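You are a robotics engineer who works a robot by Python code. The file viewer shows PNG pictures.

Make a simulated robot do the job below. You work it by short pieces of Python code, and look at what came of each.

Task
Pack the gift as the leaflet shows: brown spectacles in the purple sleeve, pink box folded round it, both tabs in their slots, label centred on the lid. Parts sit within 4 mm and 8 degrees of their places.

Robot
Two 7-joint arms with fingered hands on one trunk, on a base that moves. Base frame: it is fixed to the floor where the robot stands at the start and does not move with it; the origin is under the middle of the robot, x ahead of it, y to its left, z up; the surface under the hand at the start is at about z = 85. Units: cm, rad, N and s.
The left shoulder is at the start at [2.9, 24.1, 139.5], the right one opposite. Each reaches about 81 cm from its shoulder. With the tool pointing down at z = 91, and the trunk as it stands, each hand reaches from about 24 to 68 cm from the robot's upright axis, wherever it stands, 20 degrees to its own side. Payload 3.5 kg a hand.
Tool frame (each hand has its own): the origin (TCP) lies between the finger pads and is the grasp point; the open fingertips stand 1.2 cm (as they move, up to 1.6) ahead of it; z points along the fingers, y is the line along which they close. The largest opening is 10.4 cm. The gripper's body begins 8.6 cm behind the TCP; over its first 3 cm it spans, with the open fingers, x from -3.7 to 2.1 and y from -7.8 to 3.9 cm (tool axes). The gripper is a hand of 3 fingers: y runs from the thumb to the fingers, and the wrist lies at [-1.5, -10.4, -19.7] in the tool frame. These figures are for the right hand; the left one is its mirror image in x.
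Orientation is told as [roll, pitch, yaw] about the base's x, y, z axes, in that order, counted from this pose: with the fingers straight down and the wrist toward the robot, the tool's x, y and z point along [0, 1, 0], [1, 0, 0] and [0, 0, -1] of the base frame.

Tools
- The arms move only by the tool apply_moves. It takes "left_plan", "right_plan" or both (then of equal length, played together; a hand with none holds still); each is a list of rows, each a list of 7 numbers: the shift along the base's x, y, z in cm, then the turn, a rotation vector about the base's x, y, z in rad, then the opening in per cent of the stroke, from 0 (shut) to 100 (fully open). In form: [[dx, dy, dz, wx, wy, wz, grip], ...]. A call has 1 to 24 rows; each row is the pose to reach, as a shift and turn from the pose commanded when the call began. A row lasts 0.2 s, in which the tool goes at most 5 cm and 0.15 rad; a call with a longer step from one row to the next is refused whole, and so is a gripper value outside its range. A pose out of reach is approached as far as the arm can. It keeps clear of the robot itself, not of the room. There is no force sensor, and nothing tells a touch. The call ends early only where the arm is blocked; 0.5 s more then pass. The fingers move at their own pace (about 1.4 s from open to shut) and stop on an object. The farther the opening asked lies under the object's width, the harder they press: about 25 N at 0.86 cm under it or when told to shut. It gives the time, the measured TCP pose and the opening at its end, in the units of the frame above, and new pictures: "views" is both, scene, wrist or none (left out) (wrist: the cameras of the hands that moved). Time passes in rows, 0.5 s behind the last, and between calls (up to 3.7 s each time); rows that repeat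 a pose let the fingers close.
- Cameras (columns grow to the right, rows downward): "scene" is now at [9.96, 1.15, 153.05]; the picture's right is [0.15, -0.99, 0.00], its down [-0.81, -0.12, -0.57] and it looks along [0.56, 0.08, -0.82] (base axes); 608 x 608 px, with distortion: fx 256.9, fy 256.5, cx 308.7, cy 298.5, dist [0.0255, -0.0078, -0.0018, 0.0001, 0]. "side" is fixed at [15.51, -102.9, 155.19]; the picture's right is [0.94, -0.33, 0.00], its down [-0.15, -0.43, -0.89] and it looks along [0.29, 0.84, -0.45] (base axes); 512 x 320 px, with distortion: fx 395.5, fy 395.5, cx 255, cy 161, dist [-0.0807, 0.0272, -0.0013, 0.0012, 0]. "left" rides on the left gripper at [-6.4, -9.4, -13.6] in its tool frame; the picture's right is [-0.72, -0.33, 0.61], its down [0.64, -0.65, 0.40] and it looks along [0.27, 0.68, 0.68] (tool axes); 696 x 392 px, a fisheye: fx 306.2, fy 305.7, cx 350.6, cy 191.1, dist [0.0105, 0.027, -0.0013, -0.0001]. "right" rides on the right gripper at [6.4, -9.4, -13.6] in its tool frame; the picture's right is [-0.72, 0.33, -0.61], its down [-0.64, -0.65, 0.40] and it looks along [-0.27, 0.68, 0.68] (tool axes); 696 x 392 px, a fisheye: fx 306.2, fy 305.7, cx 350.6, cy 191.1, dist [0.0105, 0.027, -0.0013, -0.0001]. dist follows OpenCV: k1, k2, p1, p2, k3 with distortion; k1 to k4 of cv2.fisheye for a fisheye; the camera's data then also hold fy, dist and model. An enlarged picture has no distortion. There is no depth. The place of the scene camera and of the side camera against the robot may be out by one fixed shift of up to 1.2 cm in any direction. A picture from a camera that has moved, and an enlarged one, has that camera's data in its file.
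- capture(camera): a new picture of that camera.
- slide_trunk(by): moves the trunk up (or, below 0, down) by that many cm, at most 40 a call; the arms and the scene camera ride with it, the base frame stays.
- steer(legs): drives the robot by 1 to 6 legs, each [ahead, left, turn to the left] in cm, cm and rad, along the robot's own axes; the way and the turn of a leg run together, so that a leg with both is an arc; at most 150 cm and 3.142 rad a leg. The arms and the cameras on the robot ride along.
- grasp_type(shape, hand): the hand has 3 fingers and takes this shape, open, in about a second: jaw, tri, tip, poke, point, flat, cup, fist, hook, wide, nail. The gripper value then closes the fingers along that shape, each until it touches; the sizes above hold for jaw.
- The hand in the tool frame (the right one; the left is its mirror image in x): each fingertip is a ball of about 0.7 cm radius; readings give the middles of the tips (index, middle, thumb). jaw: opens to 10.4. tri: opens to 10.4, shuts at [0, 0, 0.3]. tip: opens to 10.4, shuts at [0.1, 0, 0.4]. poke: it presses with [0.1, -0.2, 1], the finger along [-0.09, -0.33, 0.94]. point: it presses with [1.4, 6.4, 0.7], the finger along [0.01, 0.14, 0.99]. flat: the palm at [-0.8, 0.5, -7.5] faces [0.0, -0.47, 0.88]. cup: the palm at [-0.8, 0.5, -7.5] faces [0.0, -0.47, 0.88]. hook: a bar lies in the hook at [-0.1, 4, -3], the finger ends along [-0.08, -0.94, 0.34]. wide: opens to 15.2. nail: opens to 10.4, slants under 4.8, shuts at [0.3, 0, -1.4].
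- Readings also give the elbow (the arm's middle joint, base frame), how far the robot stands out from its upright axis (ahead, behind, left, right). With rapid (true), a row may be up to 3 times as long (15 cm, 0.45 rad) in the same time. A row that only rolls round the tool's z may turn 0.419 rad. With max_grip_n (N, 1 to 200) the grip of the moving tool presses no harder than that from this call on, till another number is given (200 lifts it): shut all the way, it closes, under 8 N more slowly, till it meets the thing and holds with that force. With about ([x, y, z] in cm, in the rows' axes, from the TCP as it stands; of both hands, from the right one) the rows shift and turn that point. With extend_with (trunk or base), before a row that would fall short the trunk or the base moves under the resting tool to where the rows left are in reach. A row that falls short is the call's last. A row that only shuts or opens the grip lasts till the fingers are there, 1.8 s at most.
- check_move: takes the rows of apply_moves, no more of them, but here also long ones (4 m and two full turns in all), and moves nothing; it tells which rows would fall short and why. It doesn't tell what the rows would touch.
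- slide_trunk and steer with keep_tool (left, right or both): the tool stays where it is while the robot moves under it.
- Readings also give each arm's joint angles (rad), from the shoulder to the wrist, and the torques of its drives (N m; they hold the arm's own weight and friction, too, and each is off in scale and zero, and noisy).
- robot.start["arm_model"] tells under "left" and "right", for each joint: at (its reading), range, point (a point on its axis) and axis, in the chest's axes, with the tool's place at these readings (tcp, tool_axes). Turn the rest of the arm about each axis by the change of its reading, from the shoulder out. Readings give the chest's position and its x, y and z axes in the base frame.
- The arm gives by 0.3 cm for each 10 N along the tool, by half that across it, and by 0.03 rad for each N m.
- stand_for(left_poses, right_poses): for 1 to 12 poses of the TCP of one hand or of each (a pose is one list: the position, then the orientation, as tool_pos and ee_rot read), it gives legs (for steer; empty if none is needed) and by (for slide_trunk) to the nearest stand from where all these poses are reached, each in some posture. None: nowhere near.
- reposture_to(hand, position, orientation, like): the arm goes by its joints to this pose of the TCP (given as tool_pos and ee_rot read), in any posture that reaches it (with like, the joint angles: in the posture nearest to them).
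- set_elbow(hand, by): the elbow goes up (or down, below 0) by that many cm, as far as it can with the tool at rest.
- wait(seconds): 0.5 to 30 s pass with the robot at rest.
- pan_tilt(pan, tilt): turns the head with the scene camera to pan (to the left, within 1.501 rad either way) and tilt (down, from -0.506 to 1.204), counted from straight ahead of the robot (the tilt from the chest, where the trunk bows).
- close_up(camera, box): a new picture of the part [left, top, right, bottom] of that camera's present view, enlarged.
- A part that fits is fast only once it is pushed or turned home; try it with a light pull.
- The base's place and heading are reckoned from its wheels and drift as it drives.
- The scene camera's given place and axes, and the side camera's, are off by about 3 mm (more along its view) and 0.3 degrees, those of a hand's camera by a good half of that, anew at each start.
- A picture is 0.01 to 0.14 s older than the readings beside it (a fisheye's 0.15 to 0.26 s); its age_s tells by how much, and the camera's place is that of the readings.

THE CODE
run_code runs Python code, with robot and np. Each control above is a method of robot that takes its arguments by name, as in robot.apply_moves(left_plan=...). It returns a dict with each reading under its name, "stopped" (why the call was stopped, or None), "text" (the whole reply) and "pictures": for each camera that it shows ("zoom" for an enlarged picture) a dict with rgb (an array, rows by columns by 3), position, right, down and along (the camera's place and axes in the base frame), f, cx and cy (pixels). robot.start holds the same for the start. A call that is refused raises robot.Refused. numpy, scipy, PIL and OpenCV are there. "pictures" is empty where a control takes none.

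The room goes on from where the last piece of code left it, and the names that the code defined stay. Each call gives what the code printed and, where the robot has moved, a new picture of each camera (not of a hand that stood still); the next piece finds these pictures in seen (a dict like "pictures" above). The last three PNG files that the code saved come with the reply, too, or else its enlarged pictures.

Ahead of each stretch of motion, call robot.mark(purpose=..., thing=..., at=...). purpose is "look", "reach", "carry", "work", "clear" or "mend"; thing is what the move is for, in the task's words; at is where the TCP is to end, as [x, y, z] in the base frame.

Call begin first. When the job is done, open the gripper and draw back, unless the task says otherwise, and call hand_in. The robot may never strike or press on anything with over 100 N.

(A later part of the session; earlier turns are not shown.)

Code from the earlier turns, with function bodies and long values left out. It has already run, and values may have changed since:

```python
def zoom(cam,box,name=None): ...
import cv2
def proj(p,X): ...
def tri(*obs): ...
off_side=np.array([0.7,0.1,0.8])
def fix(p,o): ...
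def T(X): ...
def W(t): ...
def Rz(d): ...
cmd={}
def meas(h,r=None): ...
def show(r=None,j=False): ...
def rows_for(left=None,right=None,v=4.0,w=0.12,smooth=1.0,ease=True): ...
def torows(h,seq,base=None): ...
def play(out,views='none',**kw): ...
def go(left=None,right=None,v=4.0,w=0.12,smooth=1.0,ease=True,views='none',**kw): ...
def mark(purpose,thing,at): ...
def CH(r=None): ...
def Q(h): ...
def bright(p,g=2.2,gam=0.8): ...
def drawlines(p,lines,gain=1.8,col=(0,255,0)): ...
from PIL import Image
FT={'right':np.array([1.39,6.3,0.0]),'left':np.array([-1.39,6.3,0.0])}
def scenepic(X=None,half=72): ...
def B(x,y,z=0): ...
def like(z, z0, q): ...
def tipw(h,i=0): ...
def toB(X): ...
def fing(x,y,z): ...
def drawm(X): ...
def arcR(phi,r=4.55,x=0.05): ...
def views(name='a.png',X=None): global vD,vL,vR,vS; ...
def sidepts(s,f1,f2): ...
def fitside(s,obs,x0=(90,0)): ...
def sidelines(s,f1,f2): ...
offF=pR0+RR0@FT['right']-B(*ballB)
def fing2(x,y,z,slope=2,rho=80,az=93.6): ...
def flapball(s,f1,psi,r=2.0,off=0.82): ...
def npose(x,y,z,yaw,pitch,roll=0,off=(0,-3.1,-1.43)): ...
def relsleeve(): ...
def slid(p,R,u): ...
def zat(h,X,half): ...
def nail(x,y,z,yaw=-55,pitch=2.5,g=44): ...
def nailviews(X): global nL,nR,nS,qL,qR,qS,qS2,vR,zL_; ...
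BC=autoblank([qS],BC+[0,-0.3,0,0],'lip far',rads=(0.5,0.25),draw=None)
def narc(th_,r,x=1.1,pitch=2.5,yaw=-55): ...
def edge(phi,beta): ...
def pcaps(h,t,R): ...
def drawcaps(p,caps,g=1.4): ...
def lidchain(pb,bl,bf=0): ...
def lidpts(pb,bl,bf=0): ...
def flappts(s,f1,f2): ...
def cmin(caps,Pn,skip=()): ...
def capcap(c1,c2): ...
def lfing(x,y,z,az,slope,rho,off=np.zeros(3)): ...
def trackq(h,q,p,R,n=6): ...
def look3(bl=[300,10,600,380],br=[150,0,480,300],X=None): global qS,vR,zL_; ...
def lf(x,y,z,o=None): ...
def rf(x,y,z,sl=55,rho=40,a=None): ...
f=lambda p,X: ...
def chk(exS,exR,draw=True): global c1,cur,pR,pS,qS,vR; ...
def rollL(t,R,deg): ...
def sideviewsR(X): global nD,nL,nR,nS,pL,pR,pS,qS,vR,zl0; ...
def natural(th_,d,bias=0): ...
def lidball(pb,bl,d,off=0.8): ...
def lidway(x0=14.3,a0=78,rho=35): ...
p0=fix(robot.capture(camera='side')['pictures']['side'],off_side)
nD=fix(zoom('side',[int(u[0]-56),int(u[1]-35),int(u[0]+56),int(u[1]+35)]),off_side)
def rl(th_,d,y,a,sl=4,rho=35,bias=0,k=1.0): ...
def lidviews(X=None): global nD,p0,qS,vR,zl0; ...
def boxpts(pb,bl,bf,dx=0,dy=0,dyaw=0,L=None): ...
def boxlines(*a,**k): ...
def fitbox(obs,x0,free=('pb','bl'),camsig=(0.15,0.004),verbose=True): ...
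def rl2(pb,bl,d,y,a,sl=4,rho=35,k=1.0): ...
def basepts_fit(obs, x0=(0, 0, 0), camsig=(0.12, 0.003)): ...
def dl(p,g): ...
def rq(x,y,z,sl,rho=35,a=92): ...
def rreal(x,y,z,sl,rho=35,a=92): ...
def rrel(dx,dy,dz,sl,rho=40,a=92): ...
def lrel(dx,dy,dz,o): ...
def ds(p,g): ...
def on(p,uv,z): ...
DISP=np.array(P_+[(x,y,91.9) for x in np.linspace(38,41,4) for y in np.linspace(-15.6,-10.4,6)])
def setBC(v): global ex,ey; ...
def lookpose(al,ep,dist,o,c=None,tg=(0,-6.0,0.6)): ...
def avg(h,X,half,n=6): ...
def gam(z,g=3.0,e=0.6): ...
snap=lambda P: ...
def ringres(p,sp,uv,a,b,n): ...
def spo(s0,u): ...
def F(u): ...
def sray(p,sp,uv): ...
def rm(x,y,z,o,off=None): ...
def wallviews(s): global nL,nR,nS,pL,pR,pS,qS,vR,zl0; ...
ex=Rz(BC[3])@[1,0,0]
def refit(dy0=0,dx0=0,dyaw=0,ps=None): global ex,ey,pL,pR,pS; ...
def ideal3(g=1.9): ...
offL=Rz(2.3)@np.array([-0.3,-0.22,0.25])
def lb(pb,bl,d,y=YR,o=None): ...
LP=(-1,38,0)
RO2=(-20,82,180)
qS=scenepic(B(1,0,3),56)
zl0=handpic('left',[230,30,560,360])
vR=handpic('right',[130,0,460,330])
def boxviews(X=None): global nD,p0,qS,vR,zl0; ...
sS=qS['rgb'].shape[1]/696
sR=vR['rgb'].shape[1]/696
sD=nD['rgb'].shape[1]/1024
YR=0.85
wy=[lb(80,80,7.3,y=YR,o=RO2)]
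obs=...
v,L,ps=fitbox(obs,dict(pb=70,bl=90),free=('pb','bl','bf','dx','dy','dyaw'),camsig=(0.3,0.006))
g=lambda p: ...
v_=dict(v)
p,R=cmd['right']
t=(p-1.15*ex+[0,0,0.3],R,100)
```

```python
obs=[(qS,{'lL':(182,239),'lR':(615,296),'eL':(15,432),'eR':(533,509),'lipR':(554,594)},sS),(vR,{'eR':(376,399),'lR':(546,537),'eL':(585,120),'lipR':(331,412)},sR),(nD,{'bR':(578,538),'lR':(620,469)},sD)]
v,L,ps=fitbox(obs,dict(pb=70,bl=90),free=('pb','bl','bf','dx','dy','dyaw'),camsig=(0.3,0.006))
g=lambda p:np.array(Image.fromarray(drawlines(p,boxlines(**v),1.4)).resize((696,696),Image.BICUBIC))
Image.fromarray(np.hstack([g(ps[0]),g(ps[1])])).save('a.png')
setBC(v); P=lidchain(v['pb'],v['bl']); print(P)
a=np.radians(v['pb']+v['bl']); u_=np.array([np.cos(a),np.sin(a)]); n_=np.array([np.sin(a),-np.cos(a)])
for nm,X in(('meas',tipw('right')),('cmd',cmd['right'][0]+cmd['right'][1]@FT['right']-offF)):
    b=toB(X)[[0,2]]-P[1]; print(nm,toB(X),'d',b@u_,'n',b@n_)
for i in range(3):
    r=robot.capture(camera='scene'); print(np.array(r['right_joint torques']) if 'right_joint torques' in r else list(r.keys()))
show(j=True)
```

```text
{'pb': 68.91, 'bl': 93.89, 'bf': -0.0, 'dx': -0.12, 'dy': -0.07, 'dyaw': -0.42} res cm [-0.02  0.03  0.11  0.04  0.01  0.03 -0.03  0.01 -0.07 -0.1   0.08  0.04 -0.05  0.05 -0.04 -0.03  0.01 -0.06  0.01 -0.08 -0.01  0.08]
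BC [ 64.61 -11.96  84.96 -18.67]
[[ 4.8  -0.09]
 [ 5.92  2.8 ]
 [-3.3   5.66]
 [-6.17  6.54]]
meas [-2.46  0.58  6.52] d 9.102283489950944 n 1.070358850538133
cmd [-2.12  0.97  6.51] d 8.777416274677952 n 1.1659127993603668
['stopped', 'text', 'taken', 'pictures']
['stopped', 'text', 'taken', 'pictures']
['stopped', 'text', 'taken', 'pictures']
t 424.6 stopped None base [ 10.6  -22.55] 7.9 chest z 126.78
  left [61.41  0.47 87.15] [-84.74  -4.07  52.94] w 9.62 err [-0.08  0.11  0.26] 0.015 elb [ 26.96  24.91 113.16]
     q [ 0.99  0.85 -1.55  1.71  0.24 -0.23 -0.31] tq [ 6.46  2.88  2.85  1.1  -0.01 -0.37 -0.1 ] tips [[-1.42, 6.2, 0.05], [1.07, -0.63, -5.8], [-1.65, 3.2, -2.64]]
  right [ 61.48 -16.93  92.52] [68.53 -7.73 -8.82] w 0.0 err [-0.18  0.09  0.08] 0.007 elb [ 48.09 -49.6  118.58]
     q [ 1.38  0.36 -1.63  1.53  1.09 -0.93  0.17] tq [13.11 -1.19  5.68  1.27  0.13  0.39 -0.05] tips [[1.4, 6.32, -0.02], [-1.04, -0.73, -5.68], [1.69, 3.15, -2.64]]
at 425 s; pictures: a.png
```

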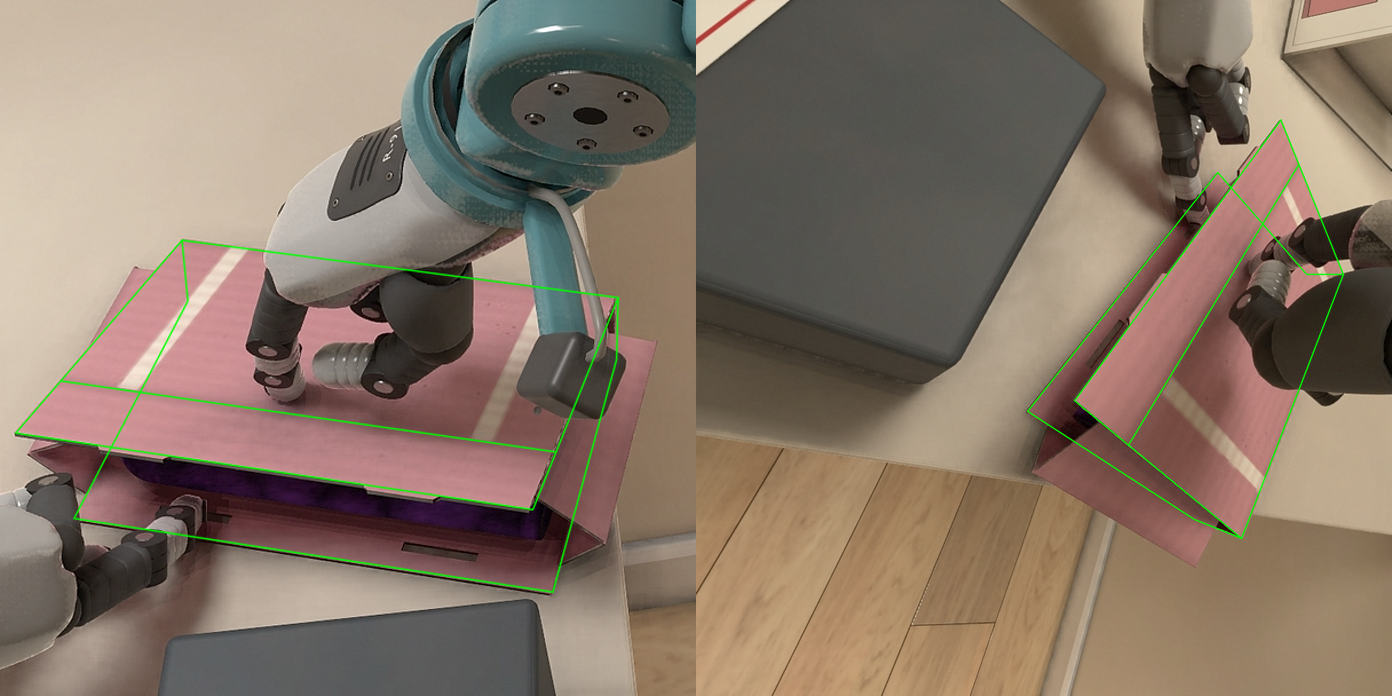

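```python
pb0=69
def rb(tot,d,y=0.97,pb=pb0,n=1.15):
    x,z=lidball(pb,tot-pb,d,n); return rm(x,y,z,RO2)
LF=(5,74,0)
Lw=[lf(-5.25,5.0,0.75,LP),lf(-6.4,4.9,1.7,(-1,40,0)),lf(-8.6,4.6,3.2,(0,50,0)),lf(-9.0,3.6,5.2,(2,62,0)),lf(-7.6,2.4,5.7,(4,71,0)),lf(-6.0,1.8,5.0,LF)]
Rw=[rb(162.5,6.9),rb(162.5,6.9),rb(163,6.9),rb(171,7.0),rb(176,7.1),rb(177,7.1)]
out=rows_for(Lw,Rw,v=1.5,w=0.1,smooth=0.8)
cp,ca=CH()
ql=Q('left')
for (p,R,g_),(p2,R2,_) in zip(out['left'],out['right']):
    b=toB(p2+R2@FT['right']-offF); tot=180-np.degrees(np.arctan2(b[2]-2.8,5.92-b[0]))+np.degrees(np.arcsin(1.15/np.hypot(b[2]-2.8,5.92-b[0])))
    c=pcaps('left',p,R); res=trackq('left',ql,p,R); ql=res[0]
    print(toB(p+R@FT['left']-offL).round(1),round(tot),'lid',cmin(c,lidpts(pb0,tot-pb0)),'disp',cmin(c,DISP),'R',capcap(c,pcaps('right',p2,R2)),np.round(res[0],2),[np.round(x,2) for x in res[1:]])
```

```text
[-5.1  5.   0.2] 163 lid (np.float64(1.0), 'mid1') disp (np.float64(0.6), 'palm') R (np.float64(5.9), 'index', 'index') [ 1.    0.85 -1.56  1.72  0.24 -0.25 -0.31] [np.float64(0.0), np.float64(0.79), array([[ 13.54,  -4.39, 126.62],
       [ 12.64,   2.25, 126.62],
       [ 16.41,   9.64, 122.99],
       [ 27.14,  25.24, 113.23],
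       [ 34.11,  21.21, 108.44],
       [ 45.79,   8.24, 101.1 ],
       [ 49.56,   5.51,  98.16]]), np.float64(0.93)]
[-5.4  5.   0.7] 163 lid (np.float64(1.0), 'mid1') disp (np.float64(0.7), 'index2') R (np.float64(6.2), 'index', 'index') [ 1.02  0.87 -1.58  1.74  0.26 -0.26 -0.32] [np.float64(0.0), np.float64(0.77), array([[ 13.54,  -4.39, 126.62],
       [ 12.64,   2.25, 126.62],
       [ 16.39,   9.72, 123.14],
       [ 27.09,  25.55, 113.72],
       [ 34.04,  21.43, 108.98],
       [ 45.59,   8.33, 101.68],
       [ 49.33,   5.6 ,  98.71]]), np.float64(0.44)]
[-6.2  4.9  1.5] 163 lid (np.float64(1.3), 'mid1') disp (np.float64(0.8), 'index2') R (np.float64(6.5), 'index', 'index') [ 1.09  0.89 -1.64  1.79  0.33 -0.28 -0.32] [np.float64(0.0), np.float64(0.72), array([[ 13.54,  -4.39, 126.62],
       [ 12.64,   2.25, 126.62],
       [ 16.43,   9.88, 123.57],
       [ 27.26,  26.14, 115.08],
       [ 34.14,  21.87, 110.37],
       [ 45.31,   8.48, 102.99],
       [ 48.96,   5.76,  99.89]]), np.float64(2.0)]
[-7.3  4.7  2.4] 163 lid (np.float64(2.2), 'mid1') disp (np.float64(1.1), 'index2') R (np.float64(7.0), 'index', 'index') [ 1.21  0.91 -1.75  1.84  0.47 -0.31 -0.34] [np.float64(0.0), np.float64(0.67), array([[ 13.54,  -4.39, 126.62],
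       [ 12.64,   2.25, 126.62],
       [ 16.63,  10.02, 124.25],
       [ 27.96,  26.67, 117.31],
       [ 34.72,  22.24, 112.58],
       [ 45.34,   8.59, 104.87],
       [ 48.77,   5.9 , 101.52]]), np.float64(4.14)]
[-8.3  4.5  3.2] 164 lid (np.float64(2.6), 'index') disp (np.float64(1.5), 'index2') R (np.float64(7.3), 'index', 'index') [ 1.37  0.91 -1.88  1.87  0.67 -0.34 -0.38] [np.float64(0.0), np.float64(0.65), array([[ 13.54,  -4.39, 126.62],
       [ 12.64,   2.25, 126.62],
       [ 16.97,  10.04, 125.04],
       [ 29.1 ,  26.78, 119.89],
       [ 35.78,  22.26, 115.13],
       [ 45.9 ,   8.52, 106.93],
       [ 49.03,   5.86, 103.27]]), np.float64(5.36)]
[-8.7  4.1  4.1] 167 lid (np.float64(2.0), 'index') disp (np.float64(1.8), 'index2') R (np.float64(7.2), 'index', 'index') [ 1.51  0.87 -2.    1.87  0.9  -0.35 -0.44] [np.float64(0.0), np.float64(0.56), array([[ 13.54,  -4.39, 126.62],
       [ 12.64,   2.25, 126.62],
       [ 17.41,   9.9 , 125.8 ],
       [ 30.55,  26.32, 122.43],
       [ 37.21,  21.8 , 117.64],
       [ 46.99,   8.16, 108.89],
       [ 49.8 ,   5.54, 104.94]]), np.float64(5.6)]
[-8.7  3.6  4.9] 170 lid (np.float64(1.5), 'index') disp (np.float64(2.3), 'index2') R (np.float64(6.7), 'index', 'index') [ 1.63  0.81 -2.1   1.84  1.15 -0.36 -0.53] [np.float64(0.0), np.float64(0.47), array([[ 13.54,  -4.39, 126.62],
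       [ 12.64,   2.25, 126.62],
       [ 17.91,   9.61, 126.49],
       [ 32.17,  25.33, 124.7 ],
       [ 38.87,  20.91, 119.88],
       [ 48.53,   7.56, 110.56],
       [ 50.99,   4.98, 106.36]]), np.float64(5.6)]
[-8.2  3.   5.4] 173 lid (np.float64(1.4), 'index') disp (np.float64(3.1), 'index2') R (np.float64(5.3), 'mid1', 'index2') [ 1.69  0.75 -2.13  1.78  1.42 -0.4  -0.67] [np.float64(0.0), np.float64(0.43), array([[ 13.54,  -4.39, 126.62],
       [ 12.64,   2.25, 126.62],
       [ 18.38,   9.24, 126.86],
       [ 33.71,  24.01, 125.97],
       [ 40.57,  19.74, 121.24],
       [ 50.49,   6.74, 111.7 ],
       [ 52.6 ,   4.18, 107.3 ]]), np.float64(5.41)]
[-7.2  2.4  5.4] 176 lid (np.float64(1.2), 'index') disp (np.float64(3.9), 'th1') R (np.float64(3.6), 'mid1', 'palm') [ 1.68  0.69 -2.1   1.7   1.61 -0.46 -0.78] [np.float64(0.0), np.float64(0.47), array([[ 13.54,  -4.39, 126.62],
       [ 12.64,   2.25, 126.62],
       [ 18.78,   8.9 , 126.81],
       [ 34.96,  22.73, 125.85],
       [ 42.08,  18.59, 121.38],
       [ 52.57,   5.82, 112.15],
       [ 54.39,   3.28, 107.62]]), np.float64(4.5)]
[-6.4  2.   5.2] 177 lid (np.float64(1.1), 'index') disp (np.float64(4.3), 'th1') R (np.float64(2.4), 'mid1', 'palm') [ 1.66  0.65 -2.07  1.64  1.69 -0.5  -0.83] [np.float64(0.0), np.float64(0.5), array([[ 13.54,  -4.39, 126.62],
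       [ 12.64,   2.25, 126.62],
       [ 19.04,   8.65, 126.66],
       [ 35.74,  21.81, 125.4 ],
       [ 43.02,  17.79, 121.09],
       [ 53.93,   5.2 , 112.1 ],
       [ 55.59,   2.66, 107.5 ]]), np.float64(2.36)]
[-6.   1.8  5. ] 177 lid (np.float64(1.1), 'index') disp (np.float64(4.5), 'th1') R (np.float64(1.8), 'mid1', 'palm') [ 1.65  0.63 -2.06  1.6   1.73 -0.52 -0.85] [np.float64(0.0), np.float64(0.51), array([[ 13.54,  -4.39, 126.62],
       [ 12.64,   2.25, 126.62],
       [ 19.16,   8.53, 126.58],
       [ 36.12,  21.34, 125.13],
       [ 43.48,  17.39, 120.89],
       [ 54.58,   4.89, 112.01],
       [ 56.18,   2.36, 107.39]]), np.float64(1.04)]
at 425 s; pictures: none, as the robot has not moved
```

```python
def fb(tot,bf,c,pb,off=0.88):
    P=lidchain(pb,tot-pb,bf); a=np.radians(tot+bf); return P[2]+c*np.array([np.cos(a),np.sin(a)])+off*np.array([np.sin(a),-np.cos(a)])
YF=3.6
def lfb(tot,bf,c,pb=69,o=None,off=0.88): x,z=fb(tot,bf,c,pb,off); return lf(x,YF,z,o or LF)
cp,ca=CH()
for LF in((5,74,0),(5,72,-15),(-5,72,-10)):
    print(LF); ql=Q('left')
    for tot,bf,c,rp in((171,0,1.4,rb(171,8.85)),(177,15,1.5,rb(171,8.85)),(178,45,1.9,rm(6.8,YF,2.1,RO2)),(178,70,2.2,rm(6.8,YF,2.1,RO2)),(180,80,2.2,rm(-3,-0.5,3.9,RO2))):
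        t=lfb(tot,bf,c); c_=pcaps('left',*t[:2]); res=trackq('left',ql,*t[:2]); ql=res[0]; rr=trackq('right',Q('right'),*rp[:2])
        print('  ',tot,bf,fb(tot,bf,c,69).round(2),'lid',cmin(c_,lidpts(69,tot-69,bf),skip=('index',)),'disp',cmin(c_,DISP),'R',capcap(c_,pcaps('right',*rp[:2])),ql.round(2),round(res[1],2),round(res[2],2),'| R',round(rr[1],2),round(rr[2],2),cmin(pcaps('right',*rp[:2]),lidpts(69,tot-69,bf),skip=('index',)))
```

```text
(5, 74, 0)
   171 0 [-4.87  5.4 ] lid (np.float64(3.0), 'th1') disp (np.float64(6.5), 'index2') R (np.float64(0.9), 'palm', 'index2') [ 1.71  0.59 -2.15  1.52  1.95 -0.49 -1.03] 0.0 0.42 | R 0.0 0.75 (np.float64(3.0), 'th1')
   177 15 [-5.38  3.86] lid (np.float64(3.6), 'th1') disp (np.float64(5.5), 'index2') R (np.float64(1.1), 'palm', 'index2') [ 1.68  0.59 -2.16  1.52  1.94 -0.46 -1.04] 0.0 0.41 | R 0.0 0.75 (np.float64(4.1), 'th1')
   178 45 [-5.72  2.49] lid (np.float64(3.6), 'mid1') disp (np.float64(4.9), 'index2') R (np.float64(8.9), 'mid1', 'palm') [ 1.65  0.59 -2.17  1.51  1.93 -0.43 -1.04] 0.0 0.4 | R 0.0 0.54 (np.float64(1.4), 'th1')
   178 70 [-5.37  1.43] lid (np.float64(2.5), 'mid1') disp (np.float64(4.9), 'index2') R (np.float64(8.6), 'mid1', 'palm') [ 1.62  0.57 -2.15  1.47  1.94 -0.43 -1.07] 0.0 0.41 | R 0.0 0.54 (np.float64(1.4), 'th1')
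   180 80 [-4.99  0.79] lid (np.float64(2.0), 'mid1') disp (np.float64(5.1), 'index2') R (np.float64(1.9), 'palm', 'index2') [ 1.59  0.56 -2.14  1.43  1.95 -0.43 -1.1 ] 0.0 0.43 | R 0.0 0.79 (np.float64(3.2), 'th1')
(5, 72, -15)
   171 0 [-4.87  5.4 ] lid (np.float64(2.9), 'th1') disp (np.float64(5.7), 'th1') R (np.float64(1.3), 'index2', 'index2') [ 1.55  0.74 -1.94  1.71  1.29 -0.49 -0.33] 0.0 0.62 | R 0.0 0.75 (np.float64(3.0), 'th1')
   177 15 [-5.38  3.86] lid (np.float64(3.6), 'th1') disp (np.float64(5.1), 'th1') R (np.float64(1.7), 'palm', 'index2') [ 1.51  0.74 -1.95  1.7   1.25 -0.47 -0.31] 0.0 0.62 | R 0.0 0.75 (np.float64(4.1), 'th1')
   178 45 [-5.72  2.49] lid (np.float64(3.9), 'mid1') disp (np.float64(4.6), 'index2') R (np.float64(9.7), 'mid1', 'palm') [ 1.48  0.74 -1.95  1.69  1.21 -0.45 -0.3 ] 0.0 0.61 | R 0.0 0.54 (np.float64(1.4), 'th1')
   178 70 [-5.37  1.43] lid (np.float64(2.9), 'mid1') disp (np.float64(4.5), 'palm') R (np.float64(9.4), 'mid1', 'palm') [ 1.46  0.72 -1.96  1.65  1.21 -0.43 -0.31] 0.0 0.61 | R 0.0 0.54 (np.float64(1.4), 'th1')
   180 80 [-4.99  0.79] lid (np.float64(2.4), 'mid1') disp (np.float64(4.4), 'palm') R (np.float64(2.4), 'palm', 'index2') [ 1.45  0.7  -1.96  1.62  1.23 -0.41 -0.33] 0.0 0.6 | R 0.0 0.79 (np.float64(3.2), 'th1')
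(-5, 72, -10)
   171 0 [-4.87  5.4 ] lid (np.float64(2.8), 'th1') disp (np.float64(6.4), 'index2') R (np.float64(1.5), 'index2', 'index2') [ 1.92  0.43 -2.57  1.53 -0.1   0.24  1.24] 0.8 0.0 | R 0.0 0.75 (np.float64(3.0), 'th1')
   177 15 [-5.38  3.86] lid (np.float64(3.5), 'th1') disp (np.float64(5.4), 'index2') R (np.float64(1.7), 'palm', 'index2') [ 1.87  0.45 -2.55  1.53 -0.17  0.22  1.27] 0.0 0.02 | R 0.0 0.75 (np.float64(4.1), 'th1')
   178 45 [-5.72  2.49] lid (np.float64(3.5), 'mid1') disp (np.float64(4.7), 'index2') R (np.float64(9.4), 'mid1', 'palm') [ 1.82  0.46 -2.52  1.51 -0.23  0.21  1.3 ] 0.0 0.04 | R 0.0 0.54 (np.float64(1.4), 'th1')
   178 70 [-5.37  1.43] lid (np.float64(2.4), 'mid1') disp (np.float64(4.7), 'index2') R (np.float64(9.1), 'mid1', 'palm') [ 1.78  0.46 -2.49  1.47 -0.28  0.22  1.33] 0.0 0.07 | R 0.0 0.54 (np.float64(1.4), 'th1')
   180 80 [-4.99  0.79] lid (np.float64(2.0), 'mid1') disp (np.float64(4.8), 'index2') R (np.float64(2.5), 'palm', 'index2') [ 1.74  0.46 -2.47  1.44 -0.32  0.23  1.36] 0.0 0.1 | R 0.0 0.79 (np.float64(3.2), 'th1')
at 425 s; pictures: none, as the robot has not moved
```

```python
LF=(5,72,-15)
Lw=[lf(-5.25,5.05,0.8,LP),lf(-6.5,5.0,1.7,(-1,40,-1)),lf(-8.5,4.9,3.2,(0,49,-5)),lf(-9.0,4.4,5.6,(2,60,-10)),lf(-7.4,3.9,6.9,(4,68,-14)),lf(-4.95,YF,6.15,LF)]
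r0=(cmd['right'][0],cmd['right'][1],100)
Rw=[r0,r0,rb(163.3,8.78),rb(167,8.82),rb(170.3,8.86),rb(171,8.87)]
out=rows_for(Lw,Rw,v=1.6,w=0.1,smooth=0.7)
ok=True
for (p,R,g_),(p2,R2,_) in zip(out['left'],out['right']):
    b=toB(p2+R2@FT['right']-offF); tot=180-np.degrees(np.arctan2(b[2]-2.8,5.92-b[0]))+np.degrees(np.arcsin(1.15/np.hypot(b[2]-2.8,5.92-b[0])))
    c=pcaps('left',p,R); k=[cmin(c,lidpts(pb0,tot-pb0)),cmin(c,lidpts(pb0,tot-pb0-2.5)),cmin(c,DISP),capcap(c,pcaps('right',p2,R2))]
    print(toB(p+R@FT['left']-offL).round(1),round(tot),[(float(x[0]),x[1]) for x in k]); ok&=min(x[0] for x in k)>0.25
ck=robot.check_move(left_plan=torows('left',out['left']),right_plan=torows('right',out['right'])); print(ck['text'][:300],ok)
if ok:
    mark('reach','front wall of the pink box',Lw[-1][0]); play(out); show(j=True); lidviews(B(0,0,4)); print(toB(tipw('left')),toB(tipw('right')))
```

```text
[-5.3  5.   0.4] 163 [(1.0, 'mid1'), (1.5, 'mid1'), (0.7, 'index2'), (5.7, 'index')]
[-6.   5.   1.2] 163 [(1.2, 'mid1'), (1.6, 'mid1'), (0.7, 'index2'), (5.7, 'index')]
[-7.1  5.   2.1] 163 [(2.1, 'mid1'), (2.2, 'mid1'), (1.2, 'index2'), (5.9, 'index')]
[-8.   4.9  3. ] 163 [(2.8, 'index'), (3.0, 'mid1'), (1.6, 'index2'), (6.1, 'index')]
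[-8.6  4.7  3.9] 164 [(2.4, 'index'), (2.8, 'index'), (2.0, 'index2'), (6.0, 'index')]
[-8.8  4.5  4.9] 166 [(1.8, 'index'), (2.2, 'index'), (2.5, 'index2'), (5.8, 'index')]
[-8.5  4.3  5.8] 168 [(1.5, 'index'), (1.5, 'index'), (3.4, 'index2'), (5.2, 'index')]
[-7.7  4.   6.4] 169 [(1.2, 'index'), (1.0, 'index'), (4.4, 'index'), (4.2, 'index')]
[-6.5  3.8  6.5] 170 [(1.1, 'index'), (0.6, 'index'), (5.0, 'th1'), (2.8, 'index2')]
[-5.5  3.7  6.3] 171 [(1.1, 'index'), (0.6, 'index'), (5.5, 'th1'), (1.8, 'index2')]
[-5.   3.6  6.2] 171 [(1.1, 'index'), (0.6, 'index'), (5.8, 'th1'), (1.3, 'index2')]
every row is in reach
left fingertips at the last pose, as now bent (base frame): [[58.8, -16.4, 91.4], [57.9, -9.9, 97.9], [57.1, -13.7, 94.0]]
right fingertips at the last pose, as now bent (base frame): [[59.7, -20.0, 90.2], [57.9, -26.1, 97.1], [57.6, -22.1, 93.3]] True
t 427.2 stopped None base [ 10.6  -22.55] 7.9 chest z 126.72
  left [59.71 -0.71 92.35] [-68.52  -3.09  18.22] w 0.01 err [0.01 0.18 0.22] 0.006 elb [ 32.95  24.5  122.32]
     q [ 1.52  0.77 -1.87  1.74  1.28 -0.55 -0.35] tq [12.09  1.05  6.56  0.92 -0.05  0.68  0.06] tips [[-1.37, 6.21, -0.07], [1.07, -0.63, -5.8], [-1.65, 3.2, -2.64]]
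  right [ 61.17 -16.67  91.28] [68.53 -7.73 -8.77] w 9.59 err [0.03 0.18 0.02] 0.007 elb [ 47.98 -49.07 117.75]
     q [ 1.36  0.36 -1.64  1.53  1.05 -0.91  0.19] tq [12.11 -0.8   5.4   1.2   0.06  0.25 -0.03] tips [[1.47, 6.21, 0.03], [-1.04, -0.73, -5.68], [1.69, 3.15, -2.64]]
[-5.28  3.51  6.69] [-2.91  0.62  5.23]
at 427 s; pictures: scene, right, left, side, a.png, b.png, c.png
```

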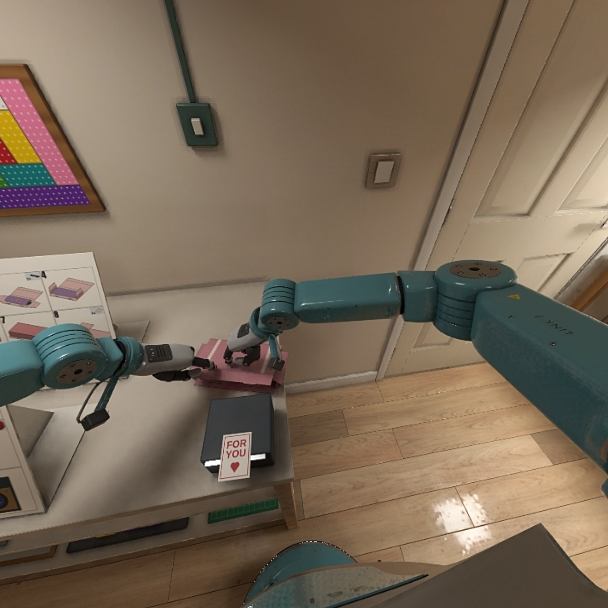

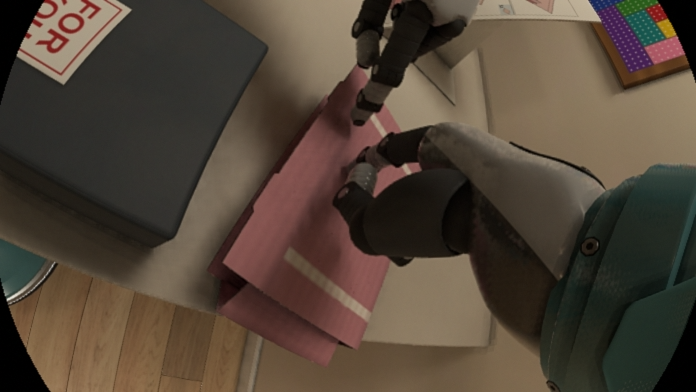

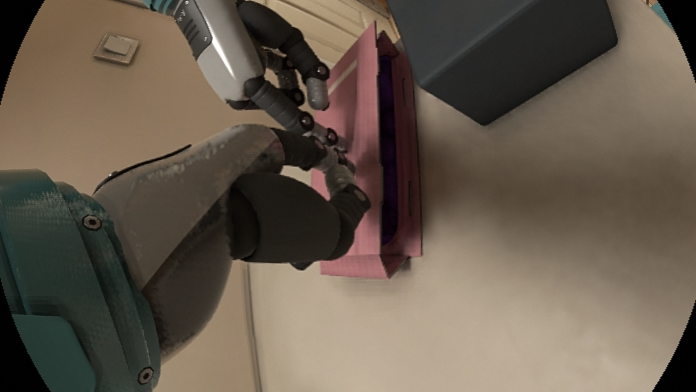

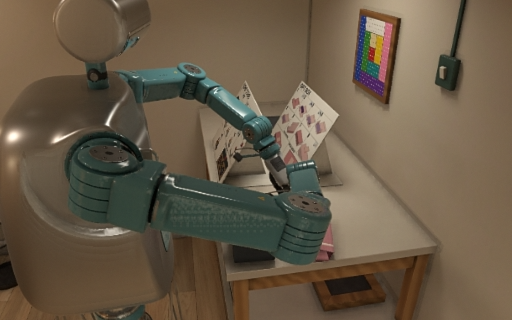

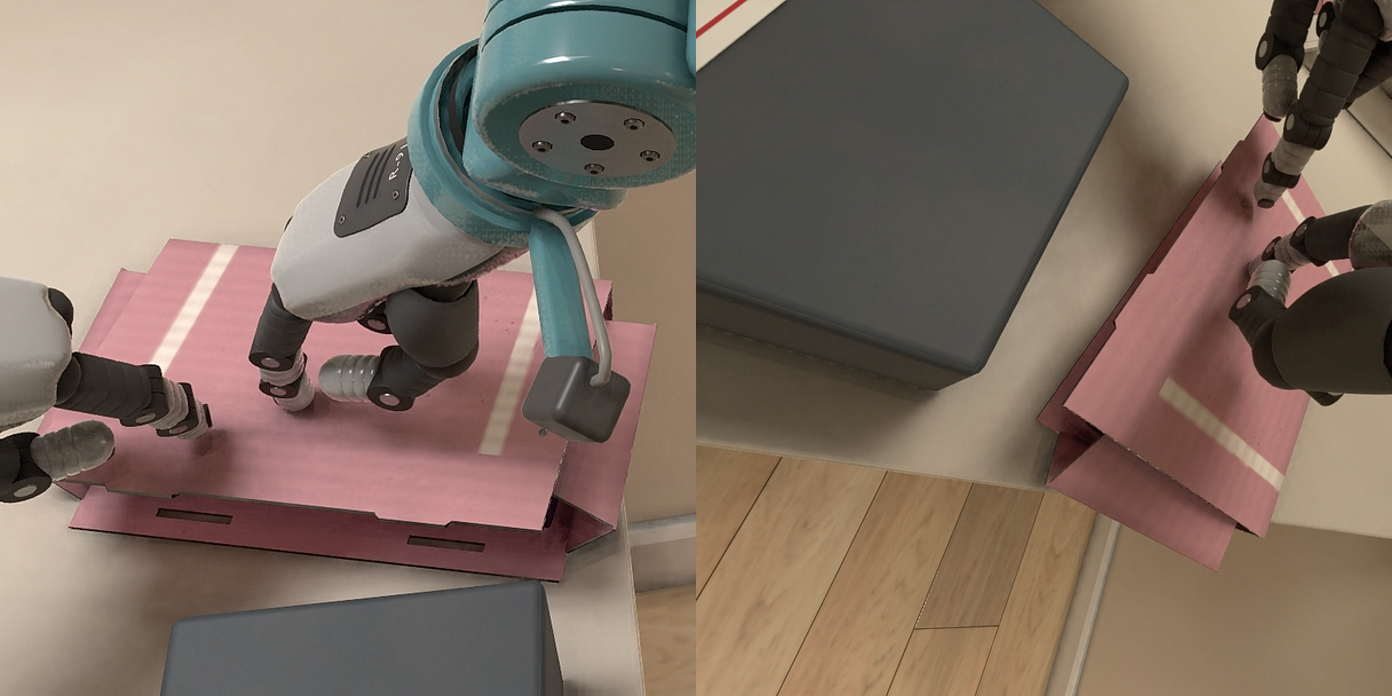

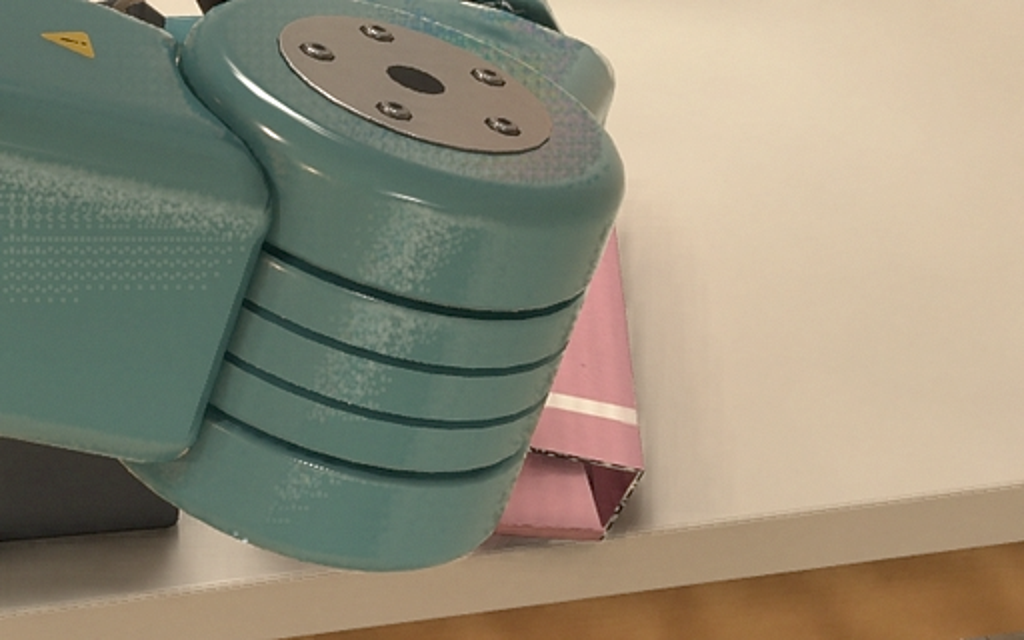

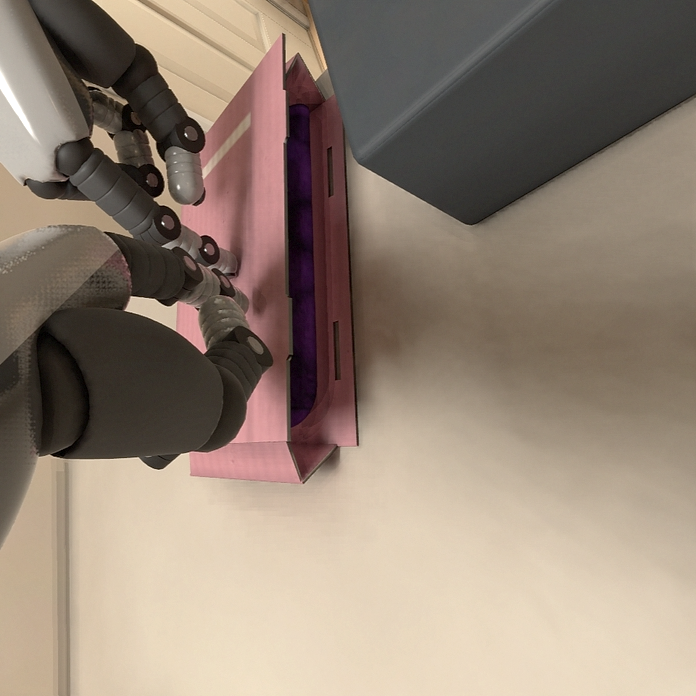

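```python
obs=[(qS,{'lL':(169,239),'lR':(611,282),'eR':(543,529),'lipR':(563,581),'lipL':(69,527)},sS),(vR,{'eR':(368,405),'lR':(567,538),'eL':(567,112),'lipR':(341,420)},sR),(nD,{'bR':(603,539),'lR':(643,471)},sD),(zl0,{'eR':(283,35),'eL':(290,440),'lipL':(357,445)},zl0['rgb'].shape[1]/696)]
v,L,ps=fitbox(obs,dict(pb=70,bl=100),free=('pb','bl','bf','dx','dy','dyaw'),camsig=(0.3,0.006))
g=lambda p:np.array(Image.fromarray(drawlines(p,boxlines(**v),1.4)).resize((696,696),Image.BICUBIC))
Image.fromarray(np.hstack([g(ps[0]),g(ps[1])])).save('a.png'); Image.fromarray(g(ps[3])).save('b.png')
setBC(v); P=lidchain(v['pb'],v['bl']); print(P)
a=np.radians(v['pb']+v['bl']); u_=np.array([np.cos(a),np.sin(a)]); n_=np.array([np.sin(a),-np.cos(a)])
for h,off in(('right',offF),('left',offL)):
  for nm,X in(('meas',tipw(h)),('cmd',cmd[h][0]+cmd[h][1]@FT[h]-off)):
    b=toB(X)[[0,2]]-P[1]; print(h,nm,toB(X),'d',b@u_,'n',b@n_)
print('lipR',B(-5.84,-9.72),[ (p['position']-o[0]['position']).round(2) for p,o in zip(ps,obs)])
```

```text
{'pb': 68.91, 'bl': 101.28, 'bf': -0.0, 'dx': -0.59, 'dy': 0.0, 'dyaw': 2.75} res cm [-0.05  0.08  0.1  -0.    0.02  0.03 -0.09 -0.07  0.03 -0.03 -0.01  0.05 -0.01  0.    0.01  0.    0.01 -0.05 -0.02 -0.05  0.02  0.05  0.   -0.
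 -0.02  0.04  0.02 -0.04]
BC [ 64.06 -11.77  84.96 -15.92]
[[ 4.8  -0.09]
 [ 5.92  2.8 ]
 [-3.59  4.45]
 [-6.55  4.96]]
right meas [-2.29  0.73  5.23] d 8.497123868939953 n 0.9971138011420314
right cmd [-2.04  1.07  5.33] d 8.265507877467762 n 1.1332706823639347
left meas [-4.52  3.73  6.69] d 10.945978139120099 n 2.0559563895279496
left cmd [-4.19  3.8   6.15] d 10.525637677606428 n 1.5770964609641946
lipR [ 55.78 -19.52  84.96] [array([ 0.11, -0.  , -0.17]), array([-0.04, -0.16, -0.08]), array([ 0.01,  0.02, -0.01]), array([-0.08,  0.15,  0.05])]
at 427 s; pictures: a.png, b.png
```

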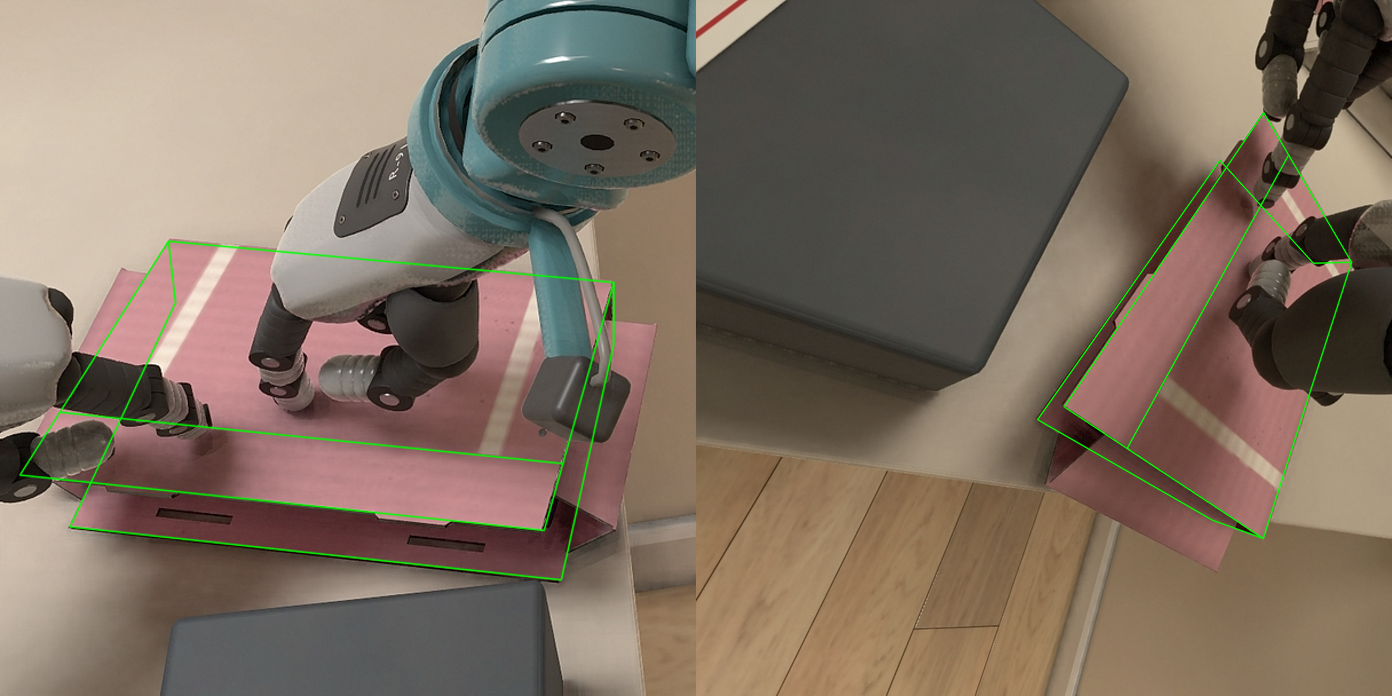

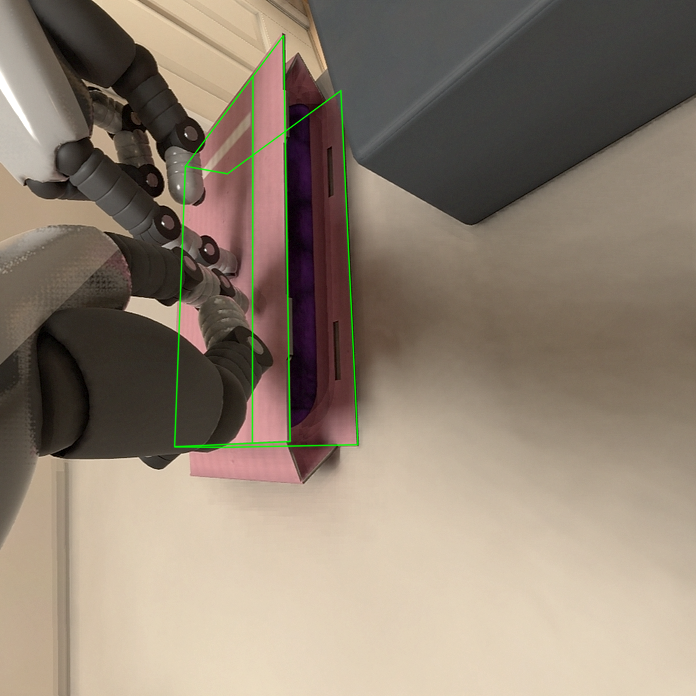

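```python
Xm=(tipw('left')+tipw('right'))/2
za=like(scenepic(Xm,20),qS,ps[0]); zb=like(zat('right',Xm,60),vR,ps[1]); zc=like(zat('left',Xm,60),zl0,ps[3])
def circ(p,Xs,r=0.72,g=1.6):
    im=np.ascontiguousarray(bright(p,g))
    for X in Xs:
        u=proj(p,W(X))[0]; d=(W(X)-p['position'])@p['along']; cv2.circle(im,(int(round(u[0])),int(round(u[1]))),int(round(p['f']*r/d)),(0,255,0),1)
    return np.array(Image.fromarray(im).resize((696,696),Image.BICUBIC))
Xs=[tipw('left'),tipw('right')]
Image.fromarray(np.hstack([circ(za,Xs),circ(zb,Xs)])).save('a.png'); Image.fromarray(circ(zc,Xs)).save('b.png')
```

```text
at 427 s; pictures: a.png, b.png
```

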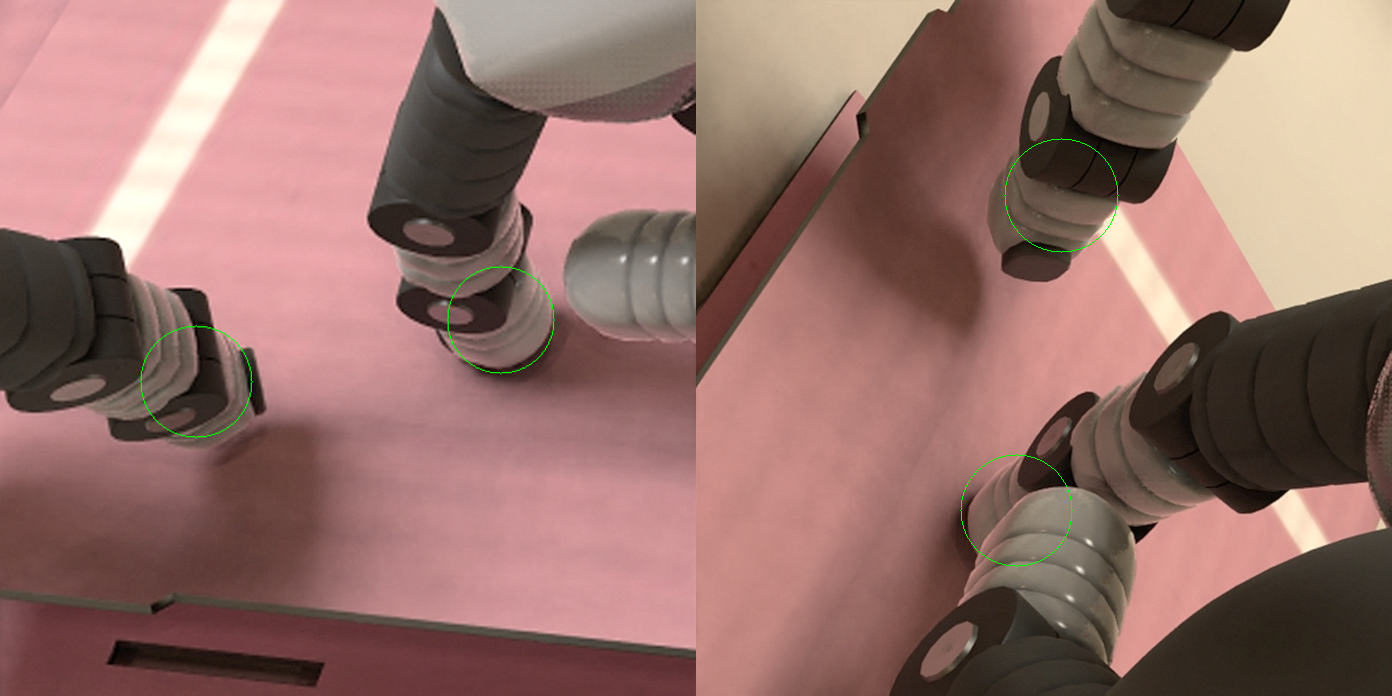

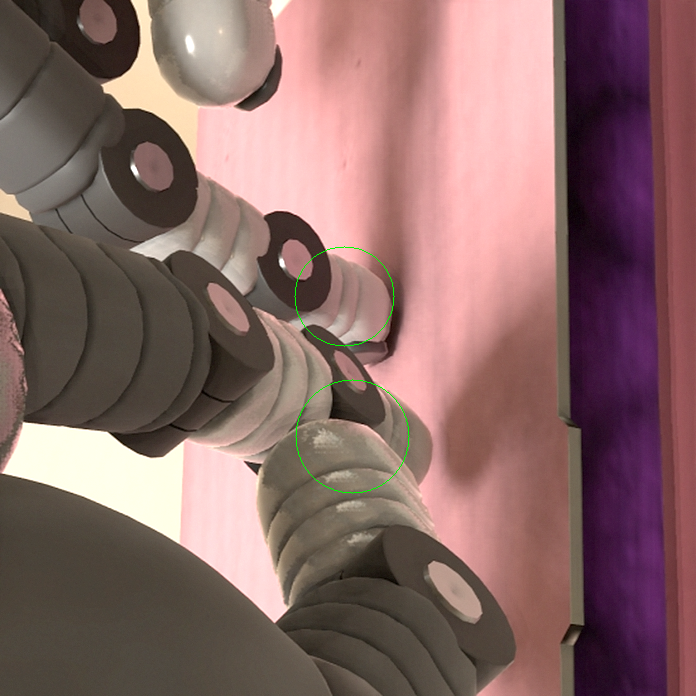

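```python
k_=lambda p,u:(p,np.array(u)*p['rgb'].shape[1]/696)
XL,e=tri(k_(za,(198,392)),k_(zb,(348,205)),k_(zc,(375,452))); XL=T(XL); print(toB(XL),e)
XR,e=tri(k_(za,(498,319)),k_(zb,(324,512)),k_(zc,(341,303))); XR=T(XR); print(toB(XR),e)
for h,X,off in(('left',XL,offL),('right',XR,offF)):
    b=toB(X)[[0,2]]-P[1]; print(h,'d',b@u_,'n',b@n_,'cmd-real',Rz(-BC[3])@(cmd[h][0]+cmd[h][1]@FT[h]-off-X),'meas-real',Rz(-BC[3])@(tipw(h)-X))
```

```text
[-4.46  3.84  6.29] [0.02 0.02 0.  ]
[-2.22  0.8   5.2 ] [0.05 0.01 0.04]
left d 10.814352527480676 n 1.664289849181942 cmd-real [ 0.27 -0.04 -0.14] meas-real [-0.06 -0.11  0.41]
right d 8.425723709601078 n 0.9731934825923424 cmd-real [0.19 0.27 0.13] meas-real [-0.07 -0.06  0.04]
at 427 s; pictures: none, as the robot has not moved
```

```python
offL=offL+Rz(BC[3])@[0.27,-0.04,-0.14]; offF=offF+Rz(BC[3])@[0.15,0.2,0.1]
YF=3.6
def lfb(tot,bf,c,pb=69,o=None,off=0.92): x,z=fb(tot,bf,c,pb,off); return lf(x,YF,z,o or LF)
print(fb(170.2,0,1.3,69,0.92),fb(177,12,1.5,69,0.92))
r0=(cmd['right'][0],cmd['right'][1],100)
l1=lfb(170.2,0,1.3); l2=lfb(177,12,1.5)
Lw=[l1,lfb(173,9,1.42),l2,l2,l2,l2]
Rw=[r0,r0,rm(-1.6,0.9,5.4,RO2),rm(5.0,2.9,4.9,RO2),rm(7.5,YF,3.9,RO2),rm(7.5,YF,2.25,RO2)]
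A=rows_for(Lw[:2],Rw[:2],v=0.55,ease=False,smooth=0)
sv=dict(cmd); cmd['left']=Lw[1][:2]; B_=rows_for(Lw[2:],Rw[2:],v=1.8,smooth=0.6); cmd.update(sv)
out={h:A[h]+B_[h] for h in A}
for (p,R,g_),(p2,R2,_) in zip(out['left'],out['right']):
    print(toB(p+R@FT['left']-offL).round(2),toB(p2+R2@FT['right']-offF).round(2),cmin(pcaps('right',p2,R2),lidpts(69,105)),capcap(pcaps('left',p,R),pcaps('right',p2,R2))[0])
ck=robot.check_move(left_plan=torows('left',out['left']),right_plan=torows('right',out['right'])); print(ck['text'][:100])
```

```text
[-4.72  5.57] [-5.35  3.98]
[-4.64  3.68  5.81] [-2.19  0.87  5.23] (np.float64(0.8), 'index') 1.3
[-4.86  3.6   5.33] [-2.19  0.87  5.23] (np.float64(0.8), 'index') 1.5
[-5.12  3.6   4.85] [-2.19  0.87  5.23] (np.float64(0.8), 'index') 1.7
[-5.21  3.6   4.52] [-1.71  0.96  5.27] (np.float64(0.9), 'index') 2.1
[-5.32  3.6   4.1 ] [-0.69  1.19  5.3 ] (np.float64(1.0), 'index') 2.9
[-5.35  3.6   3.99] [0.92 1.66 5.21] (np.float64(1.1), 'index') 4.1
[-5.35  3.6   3.98] [2.56 2.16 5.08] (np.float64(1.1), 'index') 5.4
[-5.35  3.6   3.98] [4.2  2.66 4.92] (np.float64(1.2), 'index') 6.8
[-5.35  3.6   3.98] [5.78 3.12 4.53] (np.float64(0.9), 'index') 8.2
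[-5.35  3.6   3.98] [7.04 3.47 3.73] (np.float64(0.7), 'index') 9.3
[-5.35  3.6   3.98] [7.42 3.58 2.8 ] (np.float64(0.8), 'index') 9.7
[-5.35  3.6   3.98] [7.5  3.6  2.25] (np.float64(0.8), 'index') 9.8
every row is in reach
left fingertips at the last pose, as now bent (base frame): [[58.0, -16.3, 89.
at 427 s; pictures: scene, side
```

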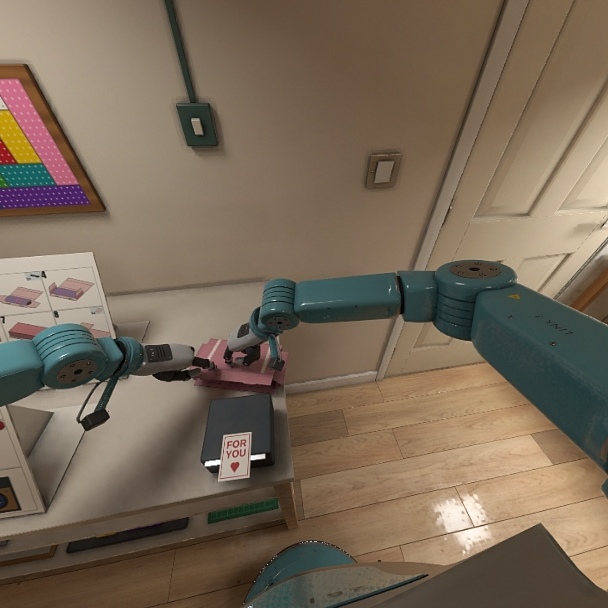

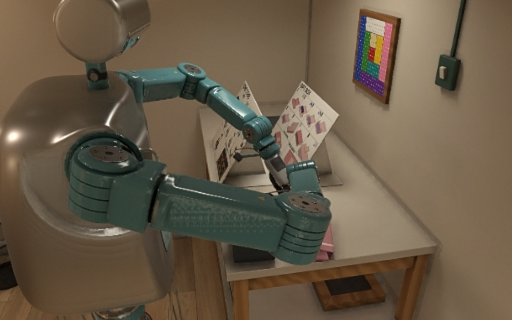

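```python
mark('work','front wall of the pink box',l2[0]); play(out); show(j=True)
def views4(X=None):
    global qS,nD,vR,zl0,p0
    X=B(0,0,2) if X is None else X
    qS=scenepic(X,52); p0=fix(robot.capture(camera='side')['pictures']['side'],off_side); u=proj(p0,W(X+[0,-7,0]))[0]; nD=fix(zoom('side',[int(u[0]-48),int(u[1]-30),int(u[0]+48),int(u[1]+30)]),off_side)
    vR=zat('right',X+[0,-2,0],170); zl0=zat('left',X-4*ex,160)
    g=lambda p:np.array(Image.fromarray(bright(p,1.45)).resize((696,696),Image.BICUBIC))
    Image.fromarray(np.hstack([g(qS),g(vR)])).save('a.png'); Image.fromarray(bright(nD,1.5)).resize((1024,640),Image.BICUBIC).save('b.png'); Image.fromarray(g(zl0)).save('c.png')
views4(); print(toB(tipw('left')),toB(tipw('right')))
```

```text
t 430.1 stopped None base [ 10.6  -22.55] 7.9 chest z 126.86
  left [58.68 -0.8  89.83] [-68.46  -3.09  18.11] w 0.01 err [-0.09  0.08  0.01] 0.004 elb [ 32.8   24.03 121.75]
     q [ 1.47  0.77 -1.9   1.73  1.2  -0.5  -0.3 ] tq [12.1   0.91  6.04  0.75  0.01  0.59  0.02] tips [[-1.31, 6.25, 0.15], [1.07, -0.63, -5.8], [-1.65, 3.2, -2.64]]
  right [ 71.12 -16.65  88.3 ] [68.7  -7.85 -8.59] w 0.0 err [-0.09  0.23  0.02] 0.004 elb [ 47.32 -41.77 116.41]
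     q [ 1.3   0.11 -1.52  0.83  1.36 -0.81 -0.42] tq [15.04 -0.53  4.26  1.39  0.03  0.54  0.06] tips [[1.38, 6.26, -0.04], [-1.04, -0.73, -5.68], [1.69, 3.15, -2.64]]
[-5.36  3.42  3.98] [7.34 3.53 2.32]
at 430 s; pictures: scene, right, left, side, a.png, b.png, c.png
```

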